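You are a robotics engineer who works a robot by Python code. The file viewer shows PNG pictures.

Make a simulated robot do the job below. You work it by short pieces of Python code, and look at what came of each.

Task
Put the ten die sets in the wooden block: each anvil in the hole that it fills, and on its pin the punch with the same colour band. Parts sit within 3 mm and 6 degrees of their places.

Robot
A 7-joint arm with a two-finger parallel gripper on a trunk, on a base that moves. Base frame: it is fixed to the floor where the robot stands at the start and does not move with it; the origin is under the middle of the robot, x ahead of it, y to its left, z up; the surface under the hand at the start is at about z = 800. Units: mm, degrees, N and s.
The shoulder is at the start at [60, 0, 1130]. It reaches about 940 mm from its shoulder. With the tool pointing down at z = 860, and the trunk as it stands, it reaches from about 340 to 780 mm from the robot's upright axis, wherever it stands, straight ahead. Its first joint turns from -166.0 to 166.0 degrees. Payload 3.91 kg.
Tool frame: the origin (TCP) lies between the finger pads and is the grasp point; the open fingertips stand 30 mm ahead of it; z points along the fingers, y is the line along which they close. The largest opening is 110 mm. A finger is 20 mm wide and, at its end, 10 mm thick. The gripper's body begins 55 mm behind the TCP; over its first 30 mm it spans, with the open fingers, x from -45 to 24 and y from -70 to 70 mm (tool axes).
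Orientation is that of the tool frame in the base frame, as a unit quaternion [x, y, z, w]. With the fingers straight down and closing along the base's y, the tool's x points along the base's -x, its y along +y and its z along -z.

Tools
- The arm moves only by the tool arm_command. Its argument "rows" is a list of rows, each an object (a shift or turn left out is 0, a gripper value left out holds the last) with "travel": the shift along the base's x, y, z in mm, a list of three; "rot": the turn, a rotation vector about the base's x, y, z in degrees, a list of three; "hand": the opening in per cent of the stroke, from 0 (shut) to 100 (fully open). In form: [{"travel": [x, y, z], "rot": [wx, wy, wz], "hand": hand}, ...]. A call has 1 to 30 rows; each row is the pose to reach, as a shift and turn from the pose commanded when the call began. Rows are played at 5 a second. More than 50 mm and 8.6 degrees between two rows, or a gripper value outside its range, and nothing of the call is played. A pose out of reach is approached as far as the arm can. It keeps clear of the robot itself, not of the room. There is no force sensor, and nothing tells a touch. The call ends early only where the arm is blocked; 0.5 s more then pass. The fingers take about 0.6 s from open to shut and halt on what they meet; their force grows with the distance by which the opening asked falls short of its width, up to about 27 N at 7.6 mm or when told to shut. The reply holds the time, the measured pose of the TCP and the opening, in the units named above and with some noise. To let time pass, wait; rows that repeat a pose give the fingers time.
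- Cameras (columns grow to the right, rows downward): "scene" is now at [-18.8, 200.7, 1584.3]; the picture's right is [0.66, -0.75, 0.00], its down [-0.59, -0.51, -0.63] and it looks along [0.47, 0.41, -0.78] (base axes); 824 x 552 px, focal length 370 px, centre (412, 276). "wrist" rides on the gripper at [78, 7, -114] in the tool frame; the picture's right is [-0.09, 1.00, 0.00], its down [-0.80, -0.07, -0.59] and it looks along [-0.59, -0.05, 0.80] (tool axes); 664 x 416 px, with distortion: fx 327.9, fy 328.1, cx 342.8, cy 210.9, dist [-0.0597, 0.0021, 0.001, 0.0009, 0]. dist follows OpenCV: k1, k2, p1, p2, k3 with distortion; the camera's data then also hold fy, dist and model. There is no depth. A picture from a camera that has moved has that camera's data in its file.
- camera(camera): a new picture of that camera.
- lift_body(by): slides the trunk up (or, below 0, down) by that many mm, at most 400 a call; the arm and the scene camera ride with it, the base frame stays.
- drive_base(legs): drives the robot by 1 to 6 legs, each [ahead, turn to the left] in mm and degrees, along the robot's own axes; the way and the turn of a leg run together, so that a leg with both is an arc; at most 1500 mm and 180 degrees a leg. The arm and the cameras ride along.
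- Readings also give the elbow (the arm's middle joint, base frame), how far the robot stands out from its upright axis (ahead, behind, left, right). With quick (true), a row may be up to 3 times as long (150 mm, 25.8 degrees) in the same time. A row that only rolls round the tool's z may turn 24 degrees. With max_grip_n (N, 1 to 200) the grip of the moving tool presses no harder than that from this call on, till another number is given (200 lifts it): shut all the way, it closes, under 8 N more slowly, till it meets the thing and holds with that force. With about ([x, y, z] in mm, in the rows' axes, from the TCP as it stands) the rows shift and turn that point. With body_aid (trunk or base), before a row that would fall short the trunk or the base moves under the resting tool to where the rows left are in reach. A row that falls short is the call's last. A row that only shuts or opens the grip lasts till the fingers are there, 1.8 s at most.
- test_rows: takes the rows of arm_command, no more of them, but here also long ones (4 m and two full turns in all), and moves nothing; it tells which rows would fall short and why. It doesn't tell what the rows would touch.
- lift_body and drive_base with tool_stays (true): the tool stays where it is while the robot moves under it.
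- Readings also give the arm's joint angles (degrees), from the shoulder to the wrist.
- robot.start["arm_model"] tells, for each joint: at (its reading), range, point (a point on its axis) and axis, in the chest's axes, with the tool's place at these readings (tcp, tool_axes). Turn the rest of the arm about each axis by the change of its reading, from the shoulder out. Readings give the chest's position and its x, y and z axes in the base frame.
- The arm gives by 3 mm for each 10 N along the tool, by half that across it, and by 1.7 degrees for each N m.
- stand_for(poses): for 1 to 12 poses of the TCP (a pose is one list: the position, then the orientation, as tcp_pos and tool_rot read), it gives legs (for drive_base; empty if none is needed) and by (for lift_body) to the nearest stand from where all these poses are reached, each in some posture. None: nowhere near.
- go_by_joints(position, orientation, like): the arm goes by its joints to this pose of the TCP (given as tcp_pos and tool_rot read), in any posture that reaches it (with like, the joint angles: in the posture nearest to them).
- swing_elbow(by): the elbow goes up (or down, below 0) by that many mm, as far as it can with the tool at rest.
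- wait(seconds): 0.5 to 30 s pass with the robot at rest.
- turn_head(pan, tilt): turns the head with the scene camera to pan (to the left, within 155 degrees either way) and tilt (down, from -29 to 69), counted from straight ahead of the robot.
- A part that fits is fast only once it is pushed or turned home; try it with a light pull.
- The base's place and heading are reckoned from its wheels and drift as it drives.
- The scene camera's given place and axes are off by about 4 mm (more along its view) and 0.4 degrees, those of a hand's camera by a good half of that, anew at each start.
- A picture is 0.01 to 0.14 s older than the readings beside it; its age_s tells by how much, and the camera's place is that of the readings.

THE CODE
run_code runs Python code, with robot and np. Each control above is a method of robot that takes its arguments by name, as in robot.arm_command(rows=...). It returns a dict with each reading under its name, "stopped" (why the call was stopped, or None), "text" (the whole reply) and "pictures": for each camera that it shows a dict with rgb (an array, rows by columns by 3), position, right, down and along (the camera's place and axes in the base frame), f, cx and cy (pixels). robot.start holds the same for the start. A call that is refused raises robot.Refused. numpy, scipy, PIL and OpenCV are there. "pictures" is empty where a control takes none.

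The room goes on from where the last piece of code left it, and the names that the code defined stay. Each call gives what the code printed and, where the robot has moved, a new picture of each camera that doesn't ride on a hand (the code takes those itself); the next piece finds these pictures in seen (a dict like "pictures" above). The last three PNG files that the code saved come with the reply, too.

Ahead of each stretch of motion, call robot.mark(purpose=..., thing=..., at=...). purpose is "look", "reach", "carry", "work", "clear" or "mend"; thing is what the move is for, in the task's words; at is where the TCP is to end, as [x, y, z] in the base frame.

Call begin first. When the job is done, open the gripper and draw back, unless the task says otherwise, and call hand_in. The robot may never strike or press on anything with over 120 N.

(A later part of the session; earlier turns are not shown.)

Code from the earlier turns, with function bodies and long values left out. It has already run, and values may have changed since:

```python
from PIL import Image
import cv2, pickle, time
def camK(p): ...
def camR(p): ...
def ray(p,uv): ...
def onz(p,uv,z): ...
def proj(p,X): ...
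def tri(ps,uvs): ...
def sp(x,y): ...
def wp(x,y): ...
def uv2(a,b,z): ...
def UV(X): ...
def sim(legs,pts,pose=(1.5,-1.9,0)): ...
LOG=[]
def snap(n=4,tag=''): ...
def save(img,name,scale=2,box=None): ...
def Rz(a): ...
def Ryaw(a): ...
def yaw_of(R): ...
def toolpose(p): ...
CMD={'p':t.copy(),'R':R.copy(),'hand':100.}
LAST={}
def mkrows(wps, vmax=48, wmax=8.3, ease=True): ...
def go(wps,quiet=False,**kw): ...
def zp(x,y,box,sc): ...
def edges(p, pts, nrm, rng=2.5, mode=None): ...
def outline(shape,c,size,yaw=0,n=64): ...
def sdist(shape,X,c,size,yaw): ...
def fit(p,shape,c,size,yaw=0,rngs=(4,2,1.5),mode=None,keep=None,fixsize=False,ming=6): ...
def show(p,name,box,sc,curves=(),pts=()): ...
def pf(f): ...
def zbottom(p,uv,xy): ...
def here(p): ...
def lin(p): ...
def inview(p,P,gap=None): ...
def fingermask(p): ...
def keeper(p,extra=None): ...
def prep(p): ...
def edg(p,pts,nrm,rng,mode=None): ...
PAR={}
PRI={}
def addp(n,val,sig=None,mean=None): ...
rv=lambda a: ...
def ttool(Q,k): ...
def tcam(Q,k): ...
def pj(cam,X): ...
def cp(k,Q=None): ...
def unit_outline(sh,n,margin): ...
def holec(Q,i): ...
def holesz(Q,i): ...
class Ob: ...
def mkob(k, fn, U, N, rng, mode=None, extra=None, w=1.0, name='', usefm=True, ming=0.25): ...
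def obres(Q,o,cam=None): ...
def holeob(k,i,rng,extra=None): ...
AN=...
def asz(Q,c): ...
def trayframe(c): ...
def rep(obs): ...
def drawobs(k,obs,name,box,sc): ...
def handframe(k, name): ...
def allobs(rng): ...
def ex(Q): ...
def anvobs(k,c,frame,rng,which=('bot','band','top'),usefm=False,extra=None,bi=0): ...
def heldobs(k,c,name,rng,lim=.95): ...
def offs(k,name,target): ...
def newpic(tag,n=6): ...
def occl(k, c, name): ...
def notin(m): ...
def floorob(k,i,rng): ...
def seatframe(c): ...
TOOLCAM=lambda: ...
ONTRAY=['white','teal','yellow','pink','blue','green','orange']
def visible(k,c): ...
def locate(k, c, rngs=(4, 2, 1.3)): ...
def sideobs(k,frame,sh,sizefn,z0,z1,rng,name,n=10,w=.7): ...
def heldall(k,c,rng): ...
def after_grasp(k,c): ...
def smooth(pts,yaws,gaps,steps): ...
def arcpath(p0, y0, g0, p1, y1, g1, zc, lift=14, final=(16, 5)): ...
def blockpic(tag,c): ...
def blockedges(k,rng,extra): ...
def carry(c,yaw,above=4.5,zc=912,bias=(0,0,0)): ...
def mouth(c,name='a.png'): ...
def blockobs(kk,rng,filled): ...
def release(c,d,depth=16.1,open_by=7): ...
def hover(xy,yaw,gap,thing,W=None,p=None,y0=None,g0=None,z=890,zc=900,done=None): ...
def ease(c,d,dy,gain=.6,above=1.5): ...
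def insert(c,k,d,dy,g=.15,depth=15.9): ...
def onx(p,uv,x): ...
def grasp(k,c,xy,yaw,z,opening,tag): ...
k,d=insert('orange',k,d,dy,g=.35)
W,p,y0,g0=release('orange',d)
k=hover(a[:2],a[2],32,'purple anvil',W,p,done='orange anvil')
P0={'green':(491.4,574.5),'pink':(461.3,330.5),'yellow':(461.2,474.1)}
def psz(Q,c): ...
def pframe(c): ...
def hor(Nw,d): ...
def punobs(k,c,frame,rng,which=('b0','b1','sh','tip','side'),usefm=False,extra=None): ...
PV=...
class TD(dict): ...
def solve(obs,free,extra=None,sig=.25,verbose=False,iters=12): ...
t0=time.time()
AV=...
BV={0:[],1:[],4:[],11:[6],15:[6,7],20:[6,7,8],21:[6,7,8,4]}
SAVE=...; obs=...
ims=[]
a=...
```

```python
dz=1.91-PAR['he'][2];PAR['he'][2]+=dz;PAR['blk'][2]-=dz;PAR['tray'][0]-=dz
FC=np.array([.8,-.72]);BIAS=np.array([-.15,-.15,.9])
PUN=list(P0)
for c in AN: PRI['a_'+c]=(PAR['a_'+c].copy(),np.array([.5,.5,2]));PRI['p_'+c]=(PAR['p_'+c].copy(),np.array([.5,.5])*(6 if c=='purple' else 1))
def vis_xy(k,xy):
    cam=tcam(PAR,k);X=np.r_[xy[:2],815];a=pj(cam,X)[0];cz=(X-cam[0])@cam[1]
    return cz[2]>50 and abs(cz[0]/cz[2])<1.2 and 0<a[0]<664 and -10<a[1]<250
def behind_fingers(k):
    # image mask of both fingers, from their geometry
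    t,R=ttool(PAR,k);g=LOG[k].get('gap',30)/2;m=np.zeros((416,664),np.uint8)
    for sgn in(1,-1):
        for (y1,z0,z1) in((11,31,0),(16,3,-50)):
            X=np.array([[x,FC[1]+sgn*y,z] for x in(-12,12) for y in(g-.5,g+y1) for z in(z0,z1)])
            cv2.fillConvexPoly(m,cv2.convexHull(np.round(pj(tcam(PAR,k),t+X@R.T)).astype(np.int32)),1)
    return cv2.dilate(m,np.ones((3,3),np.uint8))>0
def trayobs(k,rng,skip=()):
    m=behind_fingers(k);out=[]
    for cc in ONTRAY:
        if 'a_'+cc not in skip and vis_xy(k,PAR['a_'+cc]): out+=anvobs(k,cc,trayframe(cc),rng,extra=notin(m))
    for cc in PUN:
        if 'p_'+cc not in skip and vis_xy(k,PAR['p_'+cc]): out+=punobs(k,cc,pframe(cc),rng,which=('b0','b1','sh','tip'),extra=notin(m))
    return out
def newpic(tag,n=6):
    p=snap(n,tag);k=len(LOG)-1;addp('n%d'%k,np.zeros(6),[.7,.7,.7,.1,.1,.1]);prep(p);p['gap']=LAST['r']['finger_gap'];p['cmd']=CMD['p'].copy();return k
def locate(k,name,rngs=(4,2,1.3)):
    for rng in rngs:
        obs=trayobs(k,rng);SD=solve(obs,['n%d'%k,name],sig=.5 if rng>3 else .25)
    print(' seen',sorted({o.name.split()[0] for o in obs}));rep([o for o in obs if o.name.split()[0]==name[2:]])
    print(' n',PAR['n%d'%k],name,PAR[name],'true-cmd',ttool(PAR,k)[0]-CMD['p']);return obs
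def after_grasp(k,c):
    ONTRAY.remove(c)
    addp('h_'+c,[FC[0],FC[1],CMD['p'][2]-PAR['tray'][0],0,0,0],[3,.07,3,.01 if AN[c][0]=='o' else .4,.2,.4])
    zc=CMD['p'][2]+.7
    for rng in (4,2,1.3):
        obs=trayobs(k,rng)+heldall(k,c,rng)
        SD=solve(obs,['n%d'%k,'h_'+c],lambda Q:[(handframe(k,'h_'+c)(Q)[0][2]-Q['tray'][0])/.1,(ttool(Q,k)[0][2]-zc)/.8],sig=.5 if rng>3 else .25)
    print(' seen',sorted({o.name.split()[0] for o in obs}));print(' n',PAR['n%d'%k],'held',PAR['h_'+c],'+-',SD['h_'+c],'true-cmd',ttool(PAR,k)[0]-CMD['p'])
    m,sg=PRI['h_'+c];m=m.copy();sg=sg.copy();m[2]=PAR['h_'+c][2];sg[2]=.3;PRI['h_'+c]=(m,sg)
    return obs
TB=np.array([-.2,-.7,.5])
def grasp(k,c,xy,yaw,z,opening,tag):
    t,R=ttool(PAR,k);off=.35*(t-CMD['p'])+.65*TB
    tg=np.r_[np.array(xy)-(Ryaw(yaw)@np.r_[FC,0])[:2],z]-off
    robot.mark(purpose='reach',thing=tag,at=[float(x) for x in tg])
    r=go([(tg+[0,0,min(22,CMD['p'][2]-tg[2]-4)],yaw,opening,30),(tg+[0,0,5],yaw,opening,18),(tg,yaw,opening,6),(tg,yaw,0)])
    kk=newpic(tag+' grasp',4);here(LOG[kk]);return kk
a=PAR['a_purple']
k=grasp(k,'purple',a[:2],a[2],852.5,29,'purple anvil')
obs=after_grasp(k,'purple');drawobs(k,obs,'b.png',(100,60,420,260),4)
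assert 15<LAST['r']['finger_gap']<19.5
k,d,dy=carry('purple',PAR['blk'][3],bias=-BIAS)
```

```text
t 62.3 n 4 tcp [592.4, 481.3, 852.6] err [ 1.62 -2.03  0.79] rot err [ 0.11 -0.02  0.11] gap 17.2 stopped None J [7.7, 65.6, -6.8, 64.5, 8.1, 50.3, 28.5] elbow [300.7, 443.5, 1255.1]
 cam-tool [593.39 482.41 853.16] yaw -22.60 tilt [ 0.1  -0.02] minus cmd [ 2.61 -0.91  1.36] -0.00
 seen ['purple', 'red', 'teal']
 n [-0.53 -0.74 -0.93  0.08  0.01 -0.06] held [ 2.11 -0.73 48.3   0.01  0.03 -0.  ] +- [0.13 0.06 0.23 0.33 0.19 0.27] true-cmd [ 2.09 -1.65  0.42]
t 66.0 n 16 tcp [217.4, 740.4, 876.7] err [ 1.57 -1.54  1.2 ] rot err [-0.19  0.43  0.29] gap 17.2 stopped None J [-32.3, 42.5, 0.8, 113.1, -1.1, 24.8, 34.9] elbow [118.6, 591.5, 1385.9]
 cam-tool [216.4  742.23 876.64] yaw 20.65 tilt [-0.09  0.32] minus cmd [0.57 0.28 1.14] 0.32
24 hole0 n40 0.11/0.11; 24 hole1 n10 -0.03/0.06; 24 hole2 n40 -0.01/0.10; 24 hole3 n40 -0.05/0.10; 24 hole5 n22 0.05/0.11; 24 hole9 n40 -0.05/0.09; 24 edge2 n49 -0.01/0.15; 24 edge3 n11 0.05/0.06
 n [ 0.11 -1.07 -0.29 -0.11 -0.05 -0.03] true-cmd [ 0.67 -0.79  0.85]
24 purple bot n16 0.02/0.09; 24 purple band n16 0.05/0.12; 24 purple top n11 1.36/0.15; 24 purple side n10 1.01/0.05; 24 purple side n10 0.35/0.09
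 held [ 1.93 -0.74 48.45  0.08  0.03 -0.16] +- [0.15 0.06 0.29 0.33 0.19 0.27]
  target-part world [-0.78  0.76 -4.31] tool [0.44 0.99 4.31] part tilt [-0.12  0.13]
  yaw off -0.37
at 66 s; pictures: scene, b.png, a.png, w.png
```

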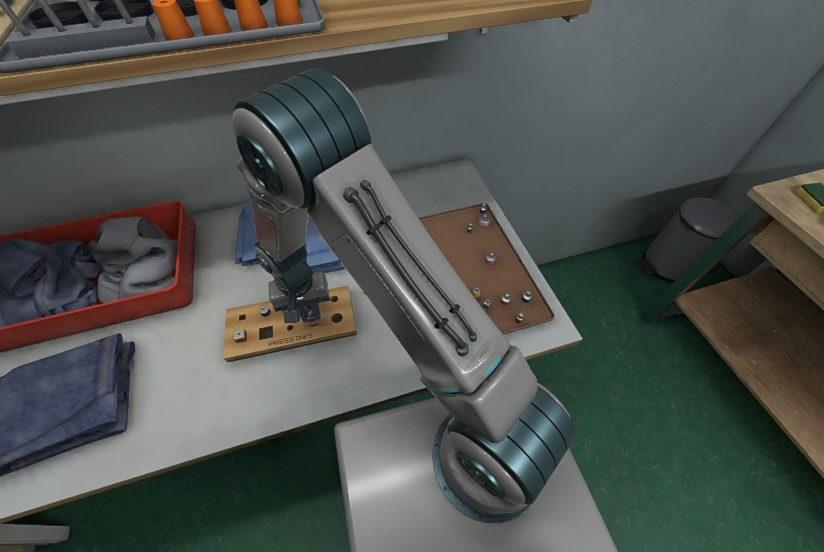

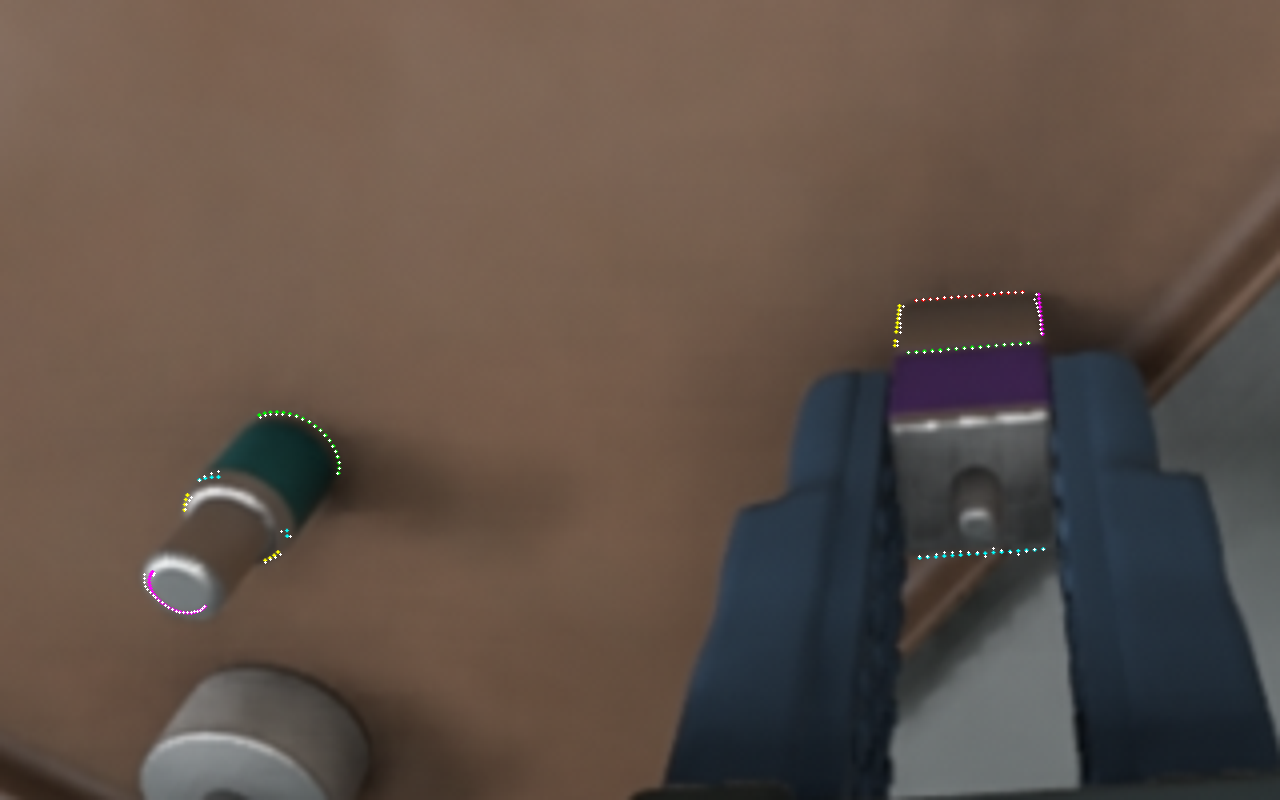

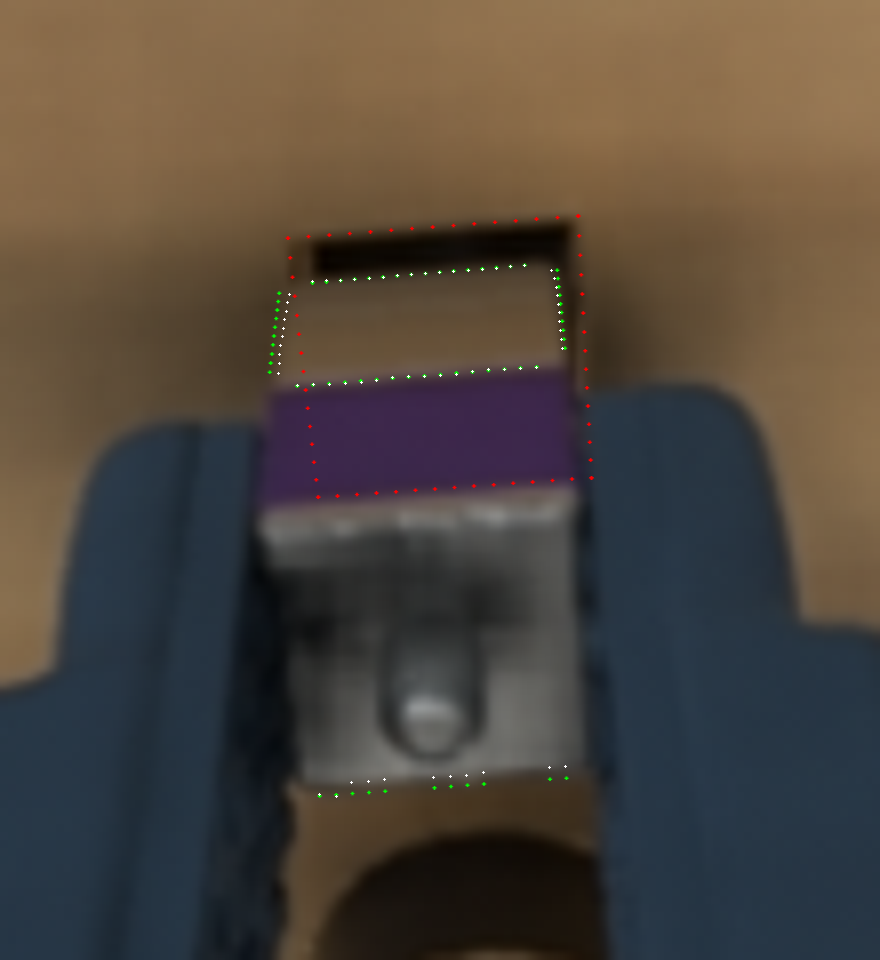

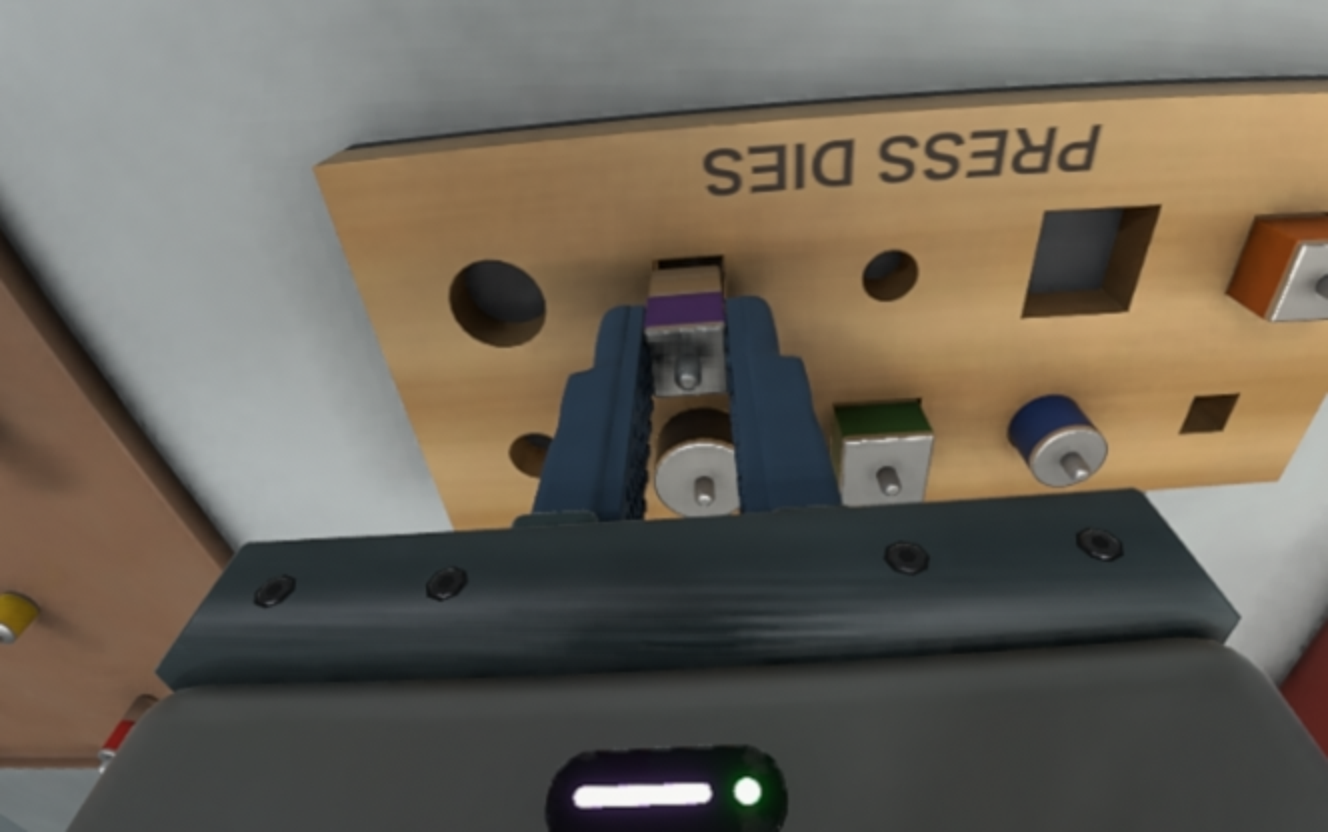

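```python
k,d=insert('purple',k,d,dy,g=.4)
assert d[2]>13.5
W,p,y0,g0=release('purple',d)
a=PAR['a_red']
k=hover(a[:2],15,28,'red anvil',W,p,done='purple anvil')
obs=locate(k,'a_red');drawobs(k,obs,'b.png',(290,90,400,200),6)
```

```text
corr [-0.28  0.38 -4.34]
t 67.2 n 5 tcp [216.2, 740.9, 857.4] err [ 0.65 -1.42  2.14] rot err [-0.25  0.07  0.24] gap 17.2 stopped None J [-32.8, 45.1, 0.5, 112.5, -1.0, 22.6, 35.4] elbow [118.4, 604.6, 1372.3]
 cam-tool [215.88 742.29 855.69] yaw 20.39 tilt [-0.2   0.03] minus cmd [ 0.33 -0.04  0.43] 0.23
25 hole0 n40 0.09/0.11; 25 hole2 n40 0.02/0.08; 25 hole3 n40 -0.02/0.11; 25 hole5 n20 0.03/0.10; 25 hole9 n40 -0.01/0.09; 25 edge2 n41 -0.00/0.14
 n [-0.14  0.11  0.95 -0.04 -0.01 -0.05] true-cmd [0.19 0.07 1.38]
  target-part world [-0.22 -0.46 15.41] tool [  0.39  -0.41 -15.41] part tilt [-0.15 -0.13]
25 purple band n16 -0.00/0.17; 25 purple top n16 1.37/0.29
t 71.0 n 13 tcp [532.9, 521.9, 892.8] err [-0.03 -1.13  2.8 ] rot err [-0.47  0.05  0.29] gap 28.5 stopped None J [7.0, 54.8, 1.2, 80.4, -1.9, 45.0, 1.3] elbow [268.7, 449.1, 1317.7]
 cam-tool [532.49 521.6  890.79] yaw 15.33 tilt [-0.37  0.16] minus cmd [-0.44 -1.43  0.79] 0.33
 seen ['green', 'purple', 'red', 'teal', 'white']
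26 red bot n24 0.14/0.22; 26 red band n22 -0.32/0.14; 26 red top n33 -0.04/0.25
 n [ 0.25  0.77  0.1   0.1   0.02 -0.03] a_red [531.79 522.    -0.02] true-cmd [-0.19 -0.66  0.89]
at 71 s; pictures: scene, a.png, w.png, b.png
```

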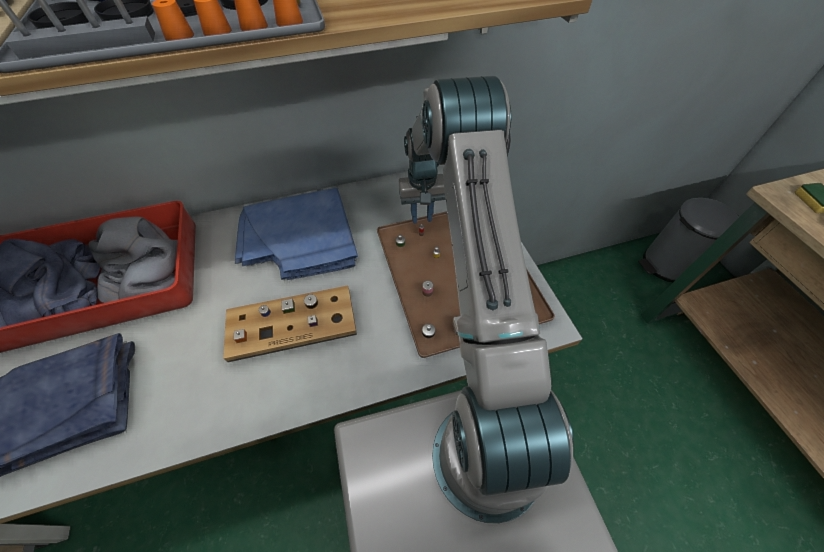

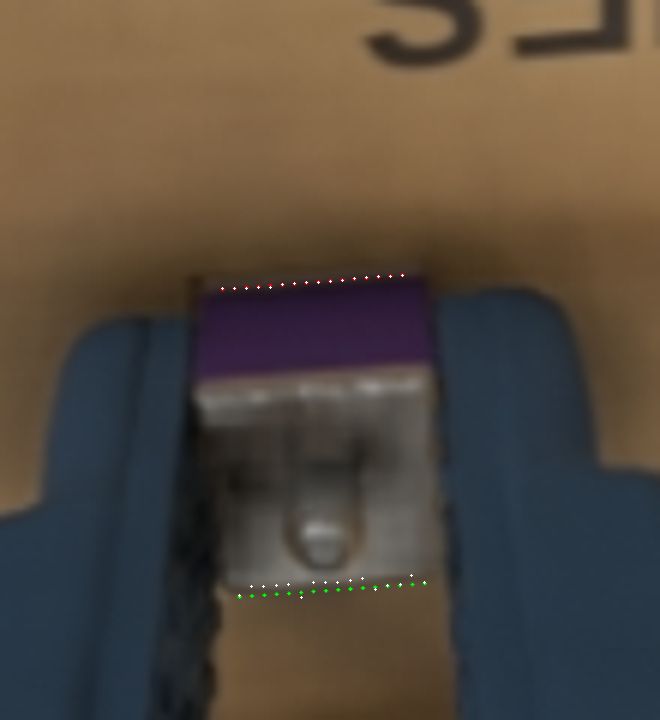

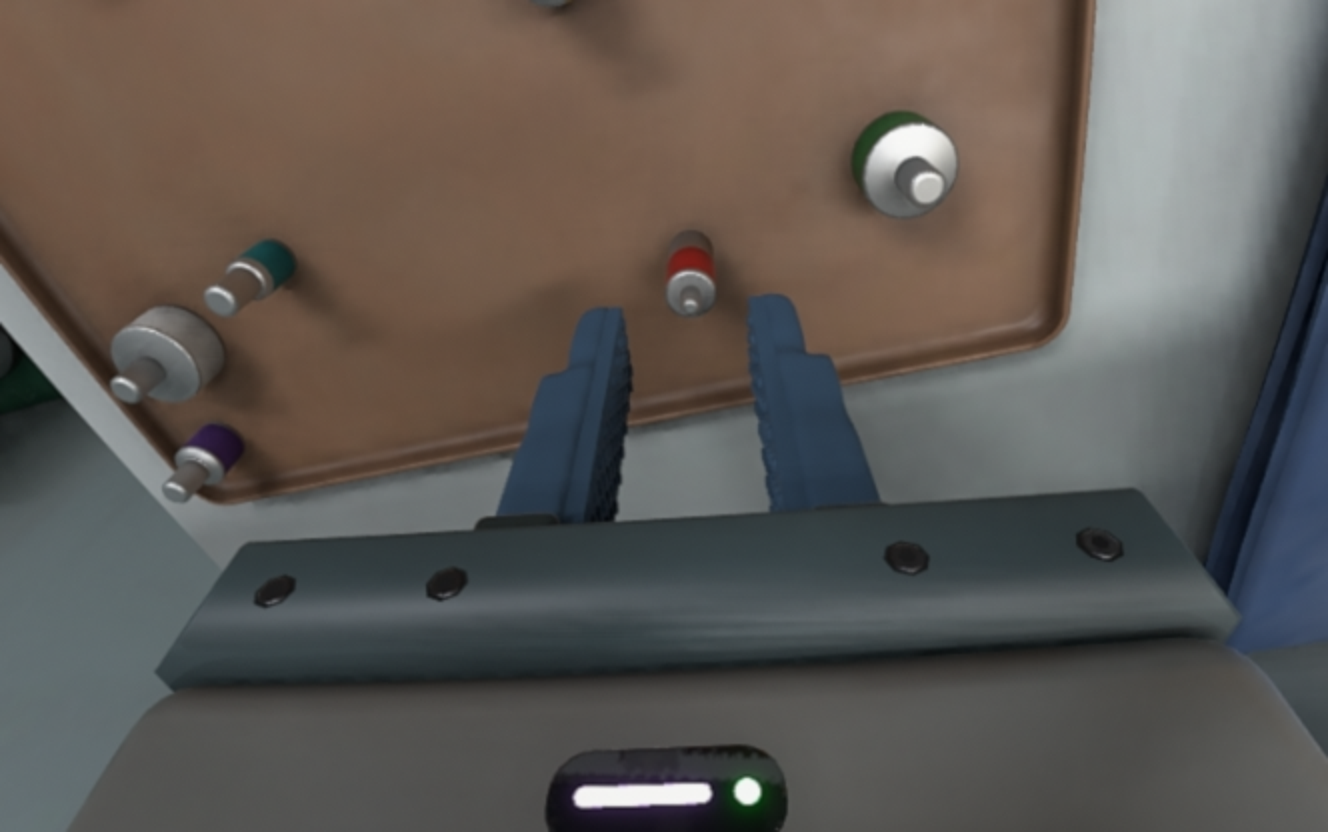

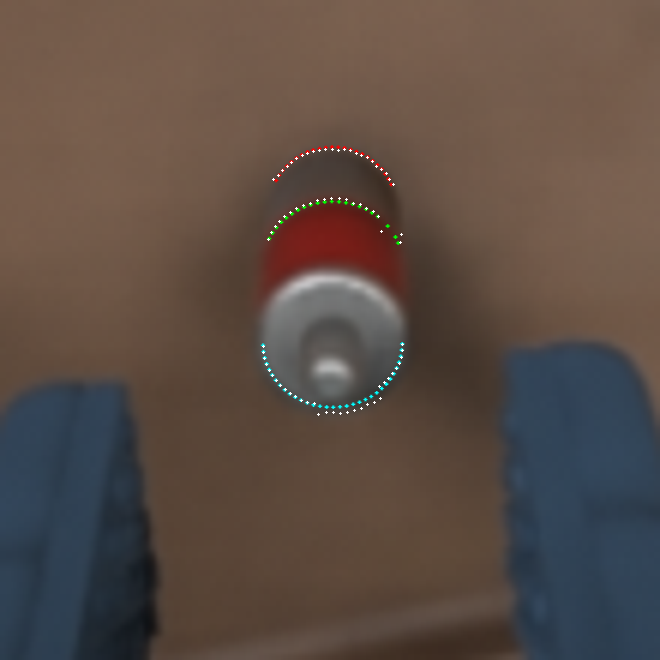

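```python
def pinmask(k,frame):
    o,R=frame(PAR);U,_=unit_outline('o',24,0);X=np.r_[o+(U*8.5+[0,0,34])@R.T,o+(U*8.5+[0,0,43])@R.T];m=np.zeros((416,664),np.uint8)
    cv2.fillConvexPoly(m,cv2.convexHull(np.round(pj(tcam(PAR,k),X)).astype(np.int32)),1);return m>0
def heldobs(k,c,name,rng,lim=.95):
    pm=notin(pinmask(k,handframe(k,name)))
    return anvobs(k,c,handframe(k,name),rng,bi=1,extra=lambda a,X,Nw,d:(np.abs(Nw@prep(LOG[k])['tool'][1][:,1])<lim)&pm(a,X,Nw,d))
solve(trayobs(k,3),['p_purple']);solve(trayobs(k,1.5),['p_purple']);print(PAR['p_purple']);PRI['p_purple']=(PAR['p_purple'].copy(),np.array([1.,1]))
a=PAR['a_red']
k=grasp(k,'red',a[:2],15,852.3,25,'red anvil')
obs=after_grasp(k,'red');drawobs(k,obs,'b.png',(290,110,400,220),6)
assert 11<LAST['r']['finger_gap']<15.5
k,d,dy=carry('red',35,bias=-BIAS)
```

```text
[632.44 355.68]
t 72.3 n 4 tcp [531.0, 521.7, 853.8] err [-1.57 -1.89  2.14] rot err [-0.11 -0.01  0.17] gap 12.7 stopped None J [7.0, 58.7, 1.2, 79.7, -1.8, 41.6, 1.2] elbow [281.2, 448.6, 1295.6]
 cam-tool [531.97 523.51 852.74] yaw 15.26 tilt [-0.07  0.03] minus cmd [-0.61 -0.08  1.07] 0.26
 seen ['green', 'red', 'teal', 'white']
 n [ 0.03 -0.41 -0.41  0.13  0.07  0.07] held [ 0.87 -0.68 48.38 -0.   -0.07 -0.52] +- [0.14 0.05 0.19 0.01 0.17 0.32] true-cmd [-0.58 -0.49  0.66]
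t 75.8 n 15 tcp [193.9, 790.4, 876.0] err [-1.75 -1.85  0.42] rot err [-0.32  0.26  0.17] gap 12.7 stopped None J [-36.0, 45.0, 3.2, 106.8, -4.5, 28.6, 28.6] elbow [105.1, 614.8, 1369.3]
 cam-tool [194.51 791.76 875.75] yaw 35.19 tilt [-0.18  0.36] minus cmd [-1.15 -0.49  0.17] 0.19
28 hole0 n40 0.14/0.14; 28 hole3 n40 -0.08/0.12; 28 hole5 n40 0.06/0.08; 28 hole9 n15 -0.11/0.08; 28 edge1 n13 0.18/0.11; 28 edge2 n50 0.01/0.14; 28 edge3 n33 -0.02/0.11
 n [-0.34  0.3   0.3  -0.01 -0.08  0.01] true-cmd [-1.49 -0.19  0.47]
28 red bot n24 0.52/0.86; 28 red band n24 -0.04/0.06; 28 red top n10 1.24/0.16; 28 red side n10 -0.40/0.32; 28 red side n10 0.15/0.72
 held [ 0.95 -0.64 48.47  0.   -0.04 -0.31] +- [0.19 0.05 0.29 0.01 0.18 0.36]
  target-part world [ 1.67  0.22 -3.99] tool [-1.51 -0.79  3.98] part tilt [-0.04  0.01]
  yaw off -14.87
at 76 s; pictures: scene, b.png, a.png, w.png
```

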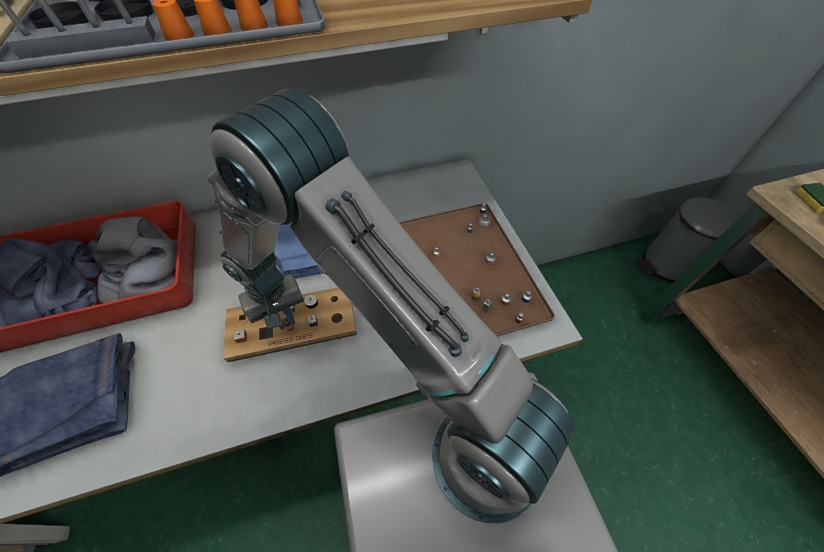

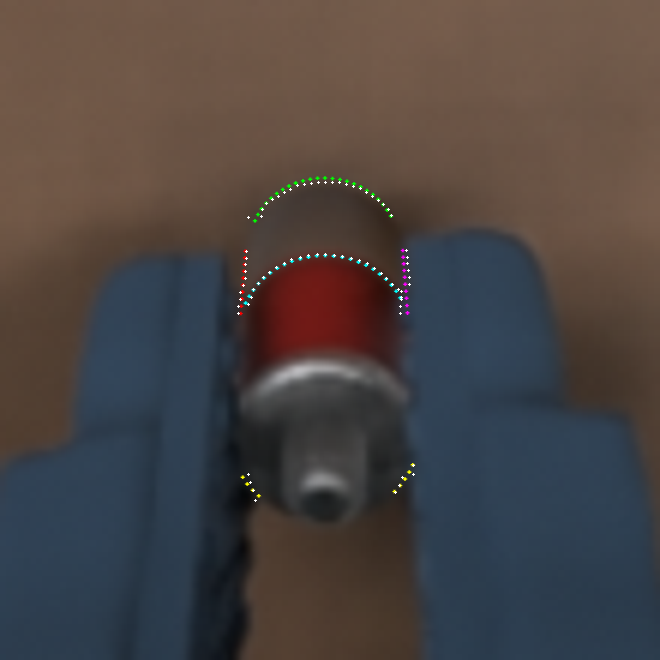

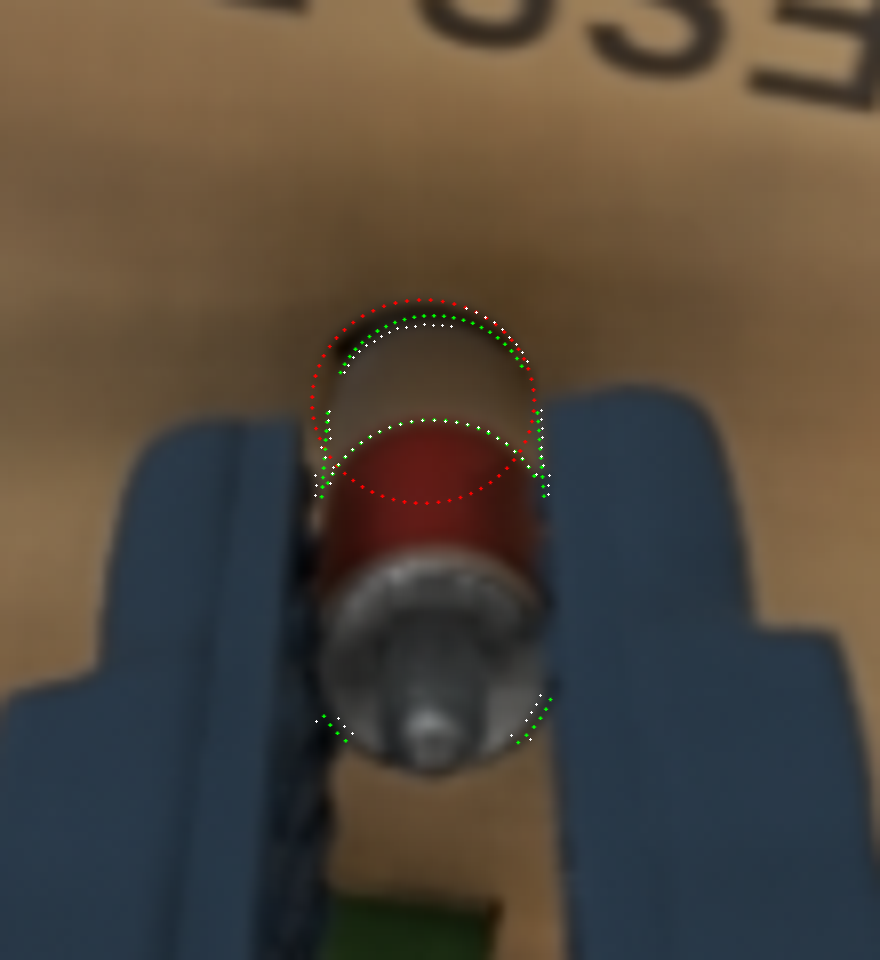

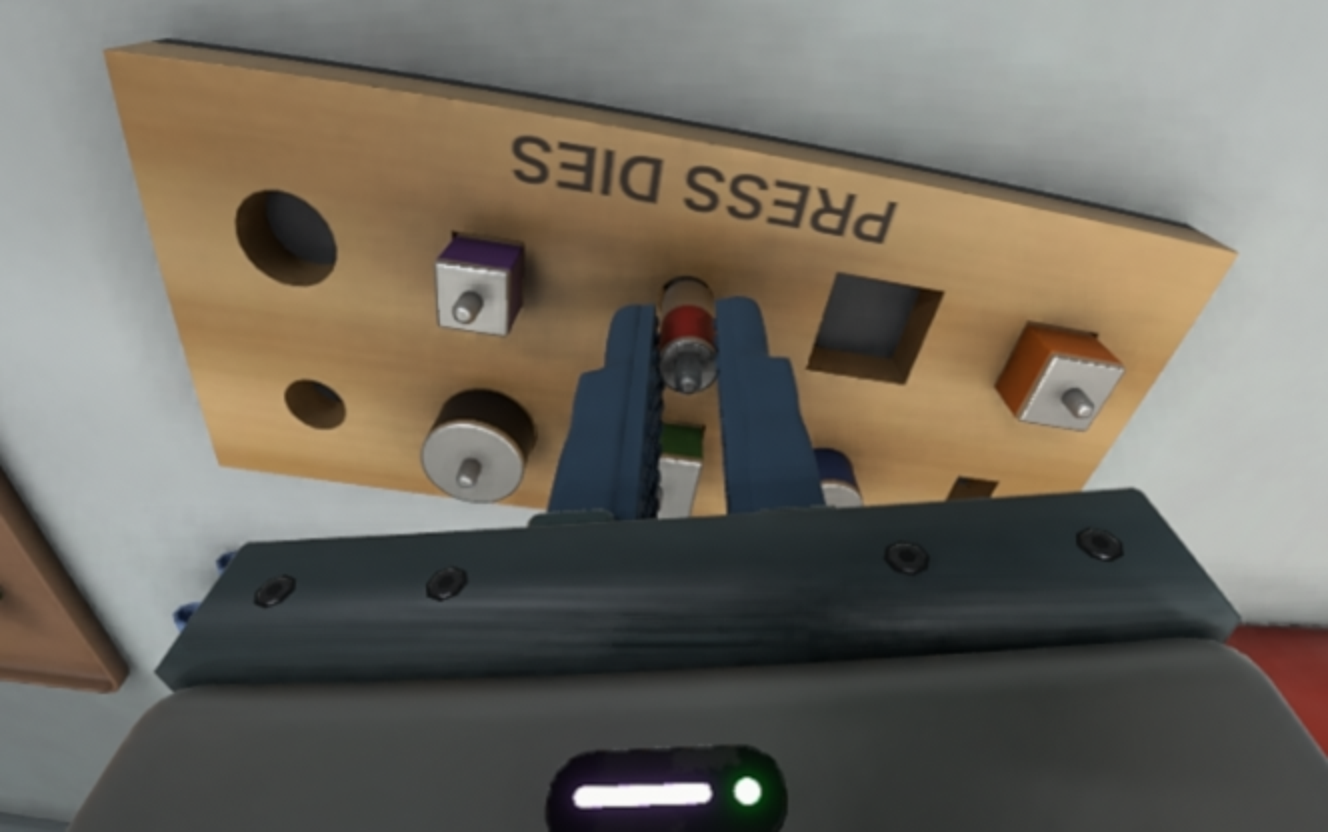

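```python
PAR['h_red'][0]=.7
d=offs(k,'h_red',holec(PAR,2))
k,d=insert('red',k,d,dy,g=.35)
assert d[2]>13.5
def finger_room(xy,yaw,gap,skip,zt=822):
    out=[]
    items=[('a_'+c,PAR['a_'+c][:2],asz(PAR,c)*(.5 if AN[c][0]=='o' else .707)) for c in ONTRAY]+[('p_'+c,PAR['p_'+c],psz(PAR,c)/2) for c in PUN]
    for n,p_,r_ in items:
        if n==skip: continue
        q=np.abs((p_-xy)@Rz(yaw)[:2,:2]);dd=np.hypot(max(0,q[0]-10),max(0,q[1]-gap/2-11))-r_
        out.append((round(dd,1),n))
    return sorted(out)[:2]
for y in (-28,62): print(y,finger_room(PAR['a_teal'][:2],y,26,'a_teal'))
for y in (-40,-20,0,20,40,60): print(y,finger_room(PAR['a_yellow'][:2],y,30,'a_yellow'))
```

```text
target-part world [ 1.46  0.07 -3.99] tool [-1.26 -0.79  3.98] part tilt [-0.04  0.01]
 corr [ 0.59  0.04 -4.27]
t 77.1 n 5 tcp [196.2, 790.5, 856.9] err [-0.05 -1.79  1.49] rot err [-0.26 -0.32  0.28] gap 12.7 stopped None J [-36.5, 47.5, 2.6, 106.2, -4.9, 26.4, 29.0] elbow [108.0, 621.0, 1359.1]
 cam-tool [195.55 791.96 855.68] yaw 35.32 tilt [-0.06 -0.1 ] minus cmd [-0.7  -0.34  0.27] 0.32
29 hole0 n40 0.12/0.14; 29 hole3 n40 -0.08/0.07; 29 hole5 n40 0.11/0.12; 29 edge1 n10 0.12/0.11; 29 edge2 n50 0.04/0.12; 29 edge3 n26 0.01/0.11
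 n [ 0.14  0.39  1.26 -0.11 -0.12 -0.09] true-cmd [-0.55  0.06  1.53]
  target-part world [-0.49 -0.24 15.12] tool [  0.52   0.02 -15.12] part tilt [-0.02 -0.49]
29 red band n23 -0.51/0.14; 29 red top n9 1.53/0.03
-28 [(np.float64(5.7), 'a_yellow'), (np.float64(26.3), 'p_orange')]
62 [(np.float64(18.7), 'p_orange'), (np.float64(18.8), 'a_yellow')]
-40 [(np.float64(4.2), 'a_teal'), (np.float64(36.7), 'p_orange')]
-20 [(np.float64(4.0), 'a_teal'), (np.float64(34.9), 'p_orange')]
0 [(np.float64(11.3), 'a_teal'), (np.float64(36.6), 'p_orange')]
20 [(np.float64(18.4), 'a_teal'), (np.float64(34.9), 'p_orange')]
40 [(np.float64(20.8), 'a_teal'), (np.float64(37.8), 'p_orange')]
60 [(np.float64(18.4), 'a_teal'), (np.float64(44.9), 'p_orange')]
at 77 s; pictures: scene, a.png
```

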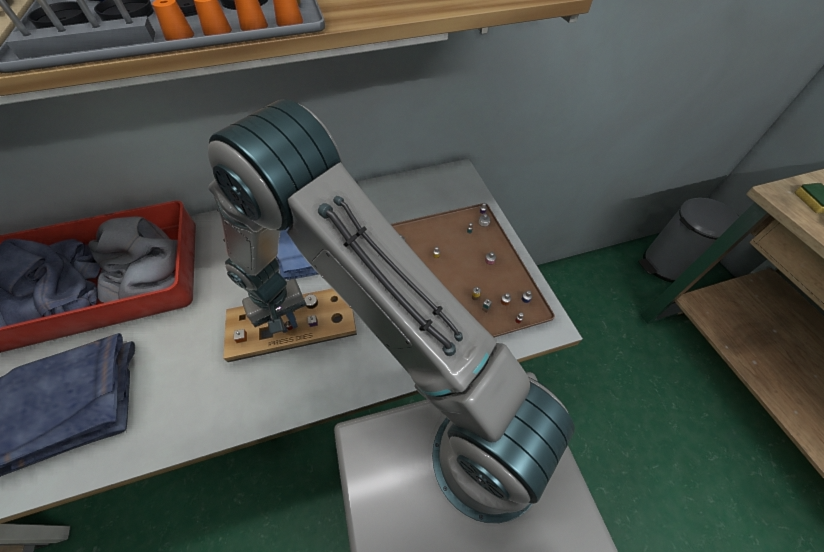

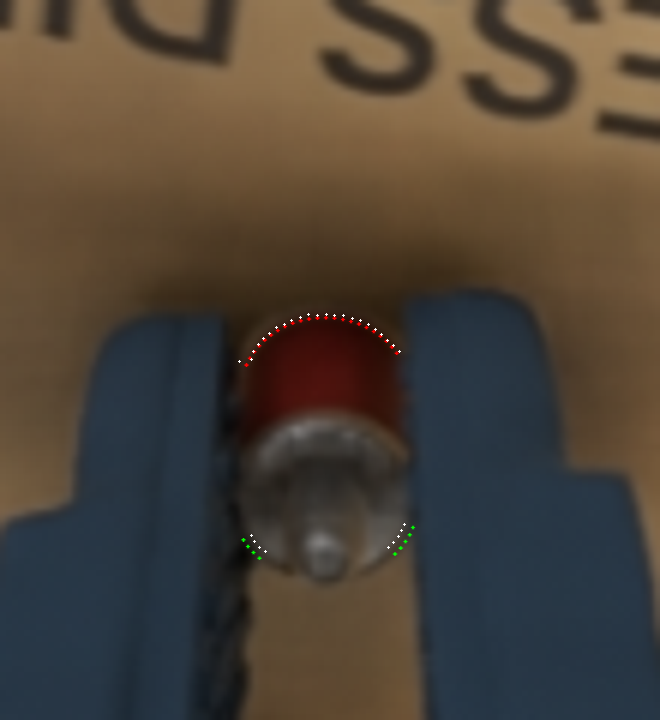

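```python
W,p,y0,g0=release('red',d,depth=15.2)
a=PAR['a_yellow']
k=hover(a[:2],22,32,'yellow anvil',W,p,done='red anvil')
obs=locate(k,'a_yellow')
a=PAR['a_yellow'];assert np.linalg.norm(a[:2]-PRI['a_yellow'][0][:2])<2
k=grasp(k,'yellow',a[:2],22,852.3,29,'yellow anvil')
obs=after_grasp(k,'yellow');drawobs(k,obs,'b.png',(290,110,400,220),6)
assert 15<LAST['r']['finger_gap']<19.5
k,d,dy=carry('yellow',35,bias=-BIAS)
```

```text
t 81.3 n 15 tcp [340.2, 365.7, 892.2] err [-0.25 -2.77  2.2 ] rot err [-0.16  0.2   0.26] gap 31.5 stopped None J [24.8, 35.2, 4.3, 127.2, -8.7, 17.9, -13.7] elbow [197.8, 353.4, 1420.6]
 cam-tool [340.99 366.4  891.64] yaw 22.20 tilt [-0.07  0.18] minus cmd [ 0.54 -2.07  1.64] 0.20
 seen ['black', 'blue', 'orange', 'pink', 'teal', 'yellow']
30 yellow bot n24 0.07/0.26; 30 yellow band n24 -0.02/0.21; 30 yellow top n33 0.04/0.08
 n [-0.4  -0.11 -0.36 -0.04 -0.05  0.03] a_yellow [340.02 367.47   0.02] true-cmd [ 0.14 -2.18  1.28]
t 82.8 n 4 tcp [340.8, 367.6, 853.7] err [ 0.23 -2.05  2.17] rot err [-0.27  0.18  0.26] gap 16.8 stopped None J [23.2, 41.2, 2.8, 126.1, -9.1, 13.2, -12.8] elbow [227.6, 357.3, 1392.2]
 cam-tool [340.81 370.21 854.25] yaw 22.23 tilt [-0.14  0.31] minus cmd [0.24 0.56 2.72] 0.23
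 seen ['blue', 'orange', 'pink', 'teal', 'yellow']
 n [ 0.33 -0.74 -1.36 -0.05  0.05  0.04] held [ 1.45 -0.67 48.95 -0.   -0.03 -0.22] +- [0.16 0.06 0.13 0.01 0.18 0.37] true-cmd [ 0.56 -0.18  1.36]
t 85.9 n 14 tcp [283.7, 708.0, 878.5] err [-0.65 -2.01  2.35] rot err [ 0.07 -0.22  0.17] gap 16.8 stopped None J [-20.9, 43.7, 4.3, 109.7, -6.7, 26.6, 16.5] elbow [160.6, 560.9, 1378.8]
 cam-tool [283.13 708.9  878.23] yaw 35.13 tilt [ 0.17 -0.18] minus cmd [-1.21 -1.11  2.08] 0.13
32 hole0 n40 0.07/0.11; 32 hole3 n22 0.00/0.05; 32 hole5 n6 -0.03/0.03; 32 hole9 n13 -0.03/0.07; 32 edge1 n30 0.00/0.17; 32 edge2 n38 0.11/0.22
 n [ 0.21  0.84  0.93 -0.07 -0.02  0.03] true-cmd [-1.   -0.27  3.  ]
32 yellow bot n23 0.08/0.09; 32 yellow band n23 -0.67/0.44; 32 yellow top n13 -0.17/0.33; 32 yellow side n10 -0.59/0.21; 32 yellow side n7 0.08/0.14
 held [ 1.08 -0.69 48.93  0.   -0.05 -0.3 ] +- [0.15 0.05 0.28 0.01 0.16 0.28]
  target-part world [ 0.36 -0.16 -6.62] tool [-0.18 -0.33  6.63] part tilt [ 0.23 -0.47]
  yaw off -14.83
at 86 s; pictures: scene, b.png, a.png, w.png
```

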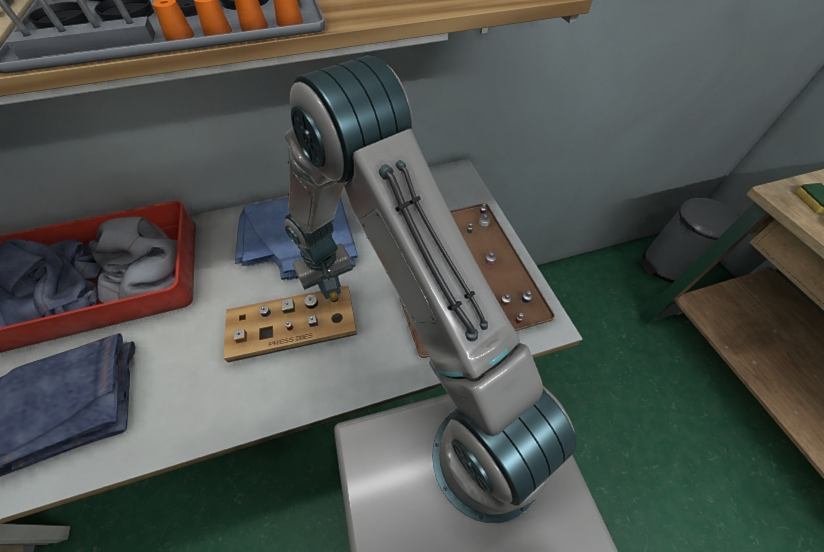

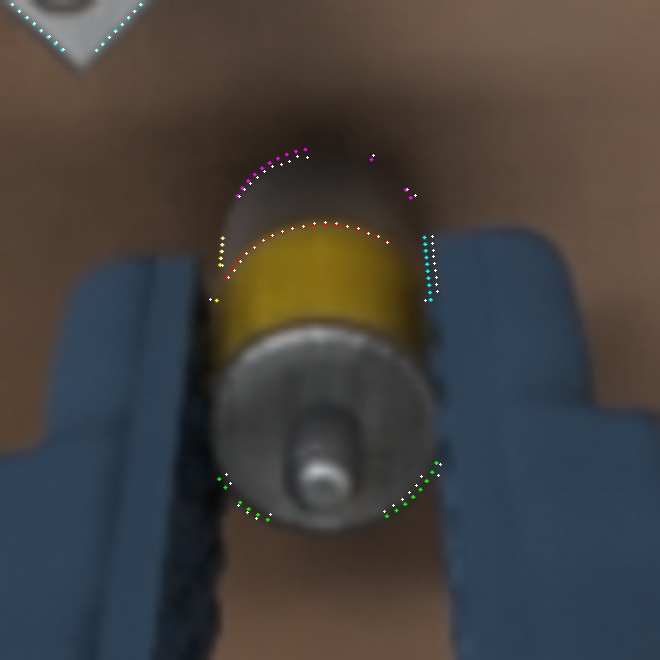

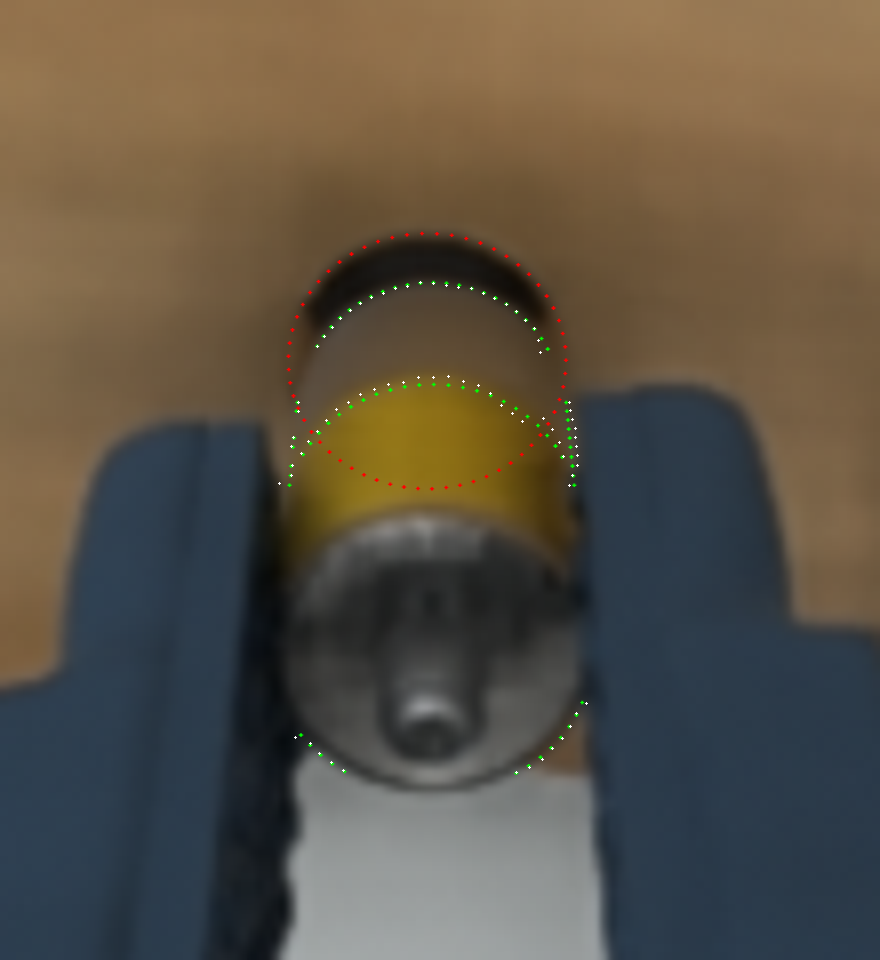

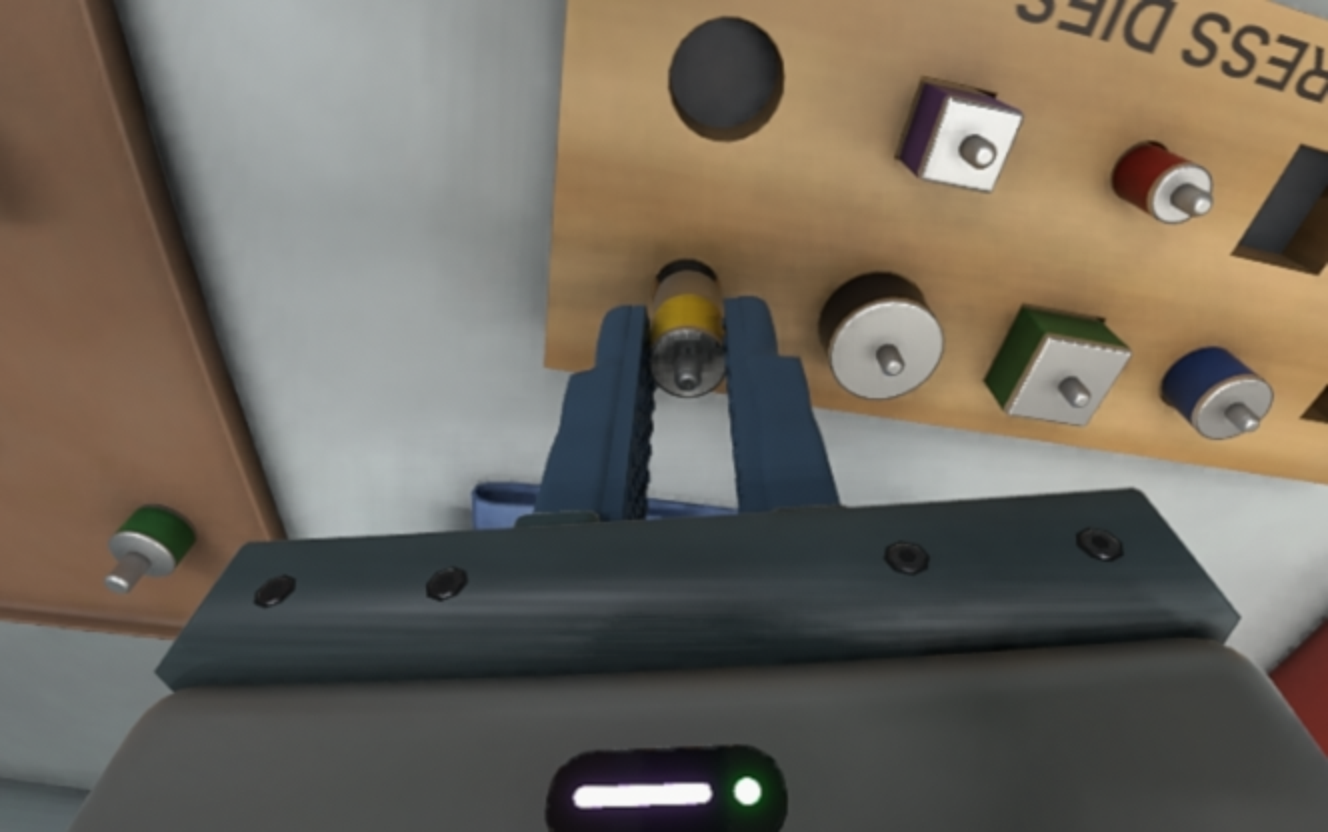

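```python
k,d=insert('yellow',k,d,dy,g=.45,depth=15.5)
assert d[2]>13
W,p,y0,g0=release('yellow',d,depth=15.2)
a=PAR['a_teal'];print(finger_room(a[:2],a[2],28,'a_teal'))
k=hover(a[:2],a[2],28,'teal anvil',W,p,done='yellow anvil')
obs=locate(k,'a_teal');drawobs(k,obs,'b.png',(290,90,400,200),6)
```

```text
corr [-0.11 -0.22 -5.47]
t 87.2 n 5 tcp [283.9, 707.6, 857.5] err [-0.34 -2.19  2.31] rot err [ 0.07 -0.22  0.17] gap 16.8 stopped None J [-21.3, 46.5, 3.8, 109.1, -6.9, 24.5, 16.6] elbow [171.1, 573.7, 1364.6]
 cam-tool [283.87 709.44 857.12] yaw 35.18 tilt [ 0.12 -0.12] minus cmd [-0.37 -0.35  1.93] 0.18
33 hole0 n40 0.04/0.17; 33 hole3 n7 0.19/0.15; 33 edge1 n17 0.02/0.17; 33 edge2 n38 0.08/0.42
 n [-0.25  0.09 -0.34 -0.08 -0.03  0.04] true-cmd [-0.62 -0.26  1.59]
  target-part world [ 0.12  0.11 15.75] tool [ -0.2    0.   -15.75] part tilt [ 0.17 -0.42]
33 yellow band n22 -0.50/0.40; 33 yellow top n15 -0.22/0.25
[(np.float64(26.3), 'p_orange'), (np.float64(47.1), 'p_red')]
t 90.9 n 13 tcp [308.7, 339.7, 889.4] err [-1.11 -1.9  -0.6 ] rot err [-0.25 -0.06  0.18] gap 28.0 stopped None J [20.5, 33.7, -5.1, 132.8, 10.8, 13.8, 14.1] elbow [189.4, 365.5, 1426.2]
 cam-tool [308.54 339.87 889.97] yaw -27.81 tilt [-0.19 -0.12] minus cmd [-1.27 -1.73 -0.03] 0.26
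 seen ['orange', 'pink', 'red', 'teal', 'yellow']
34 teal bot n16 -0.06/0.14; 34 teal band n16 0.00/0.13; 34 teal top n32 -0.02/0.14
 n [ 1.2   0.46 -0.84 -0.06  0.16  0.03] a_teal [308.67 341.13 -28.46] true-cmd [-0.07 -1.27 -0.86]
at 91 s; pictures: scene, a.png, w.png, b.png
```

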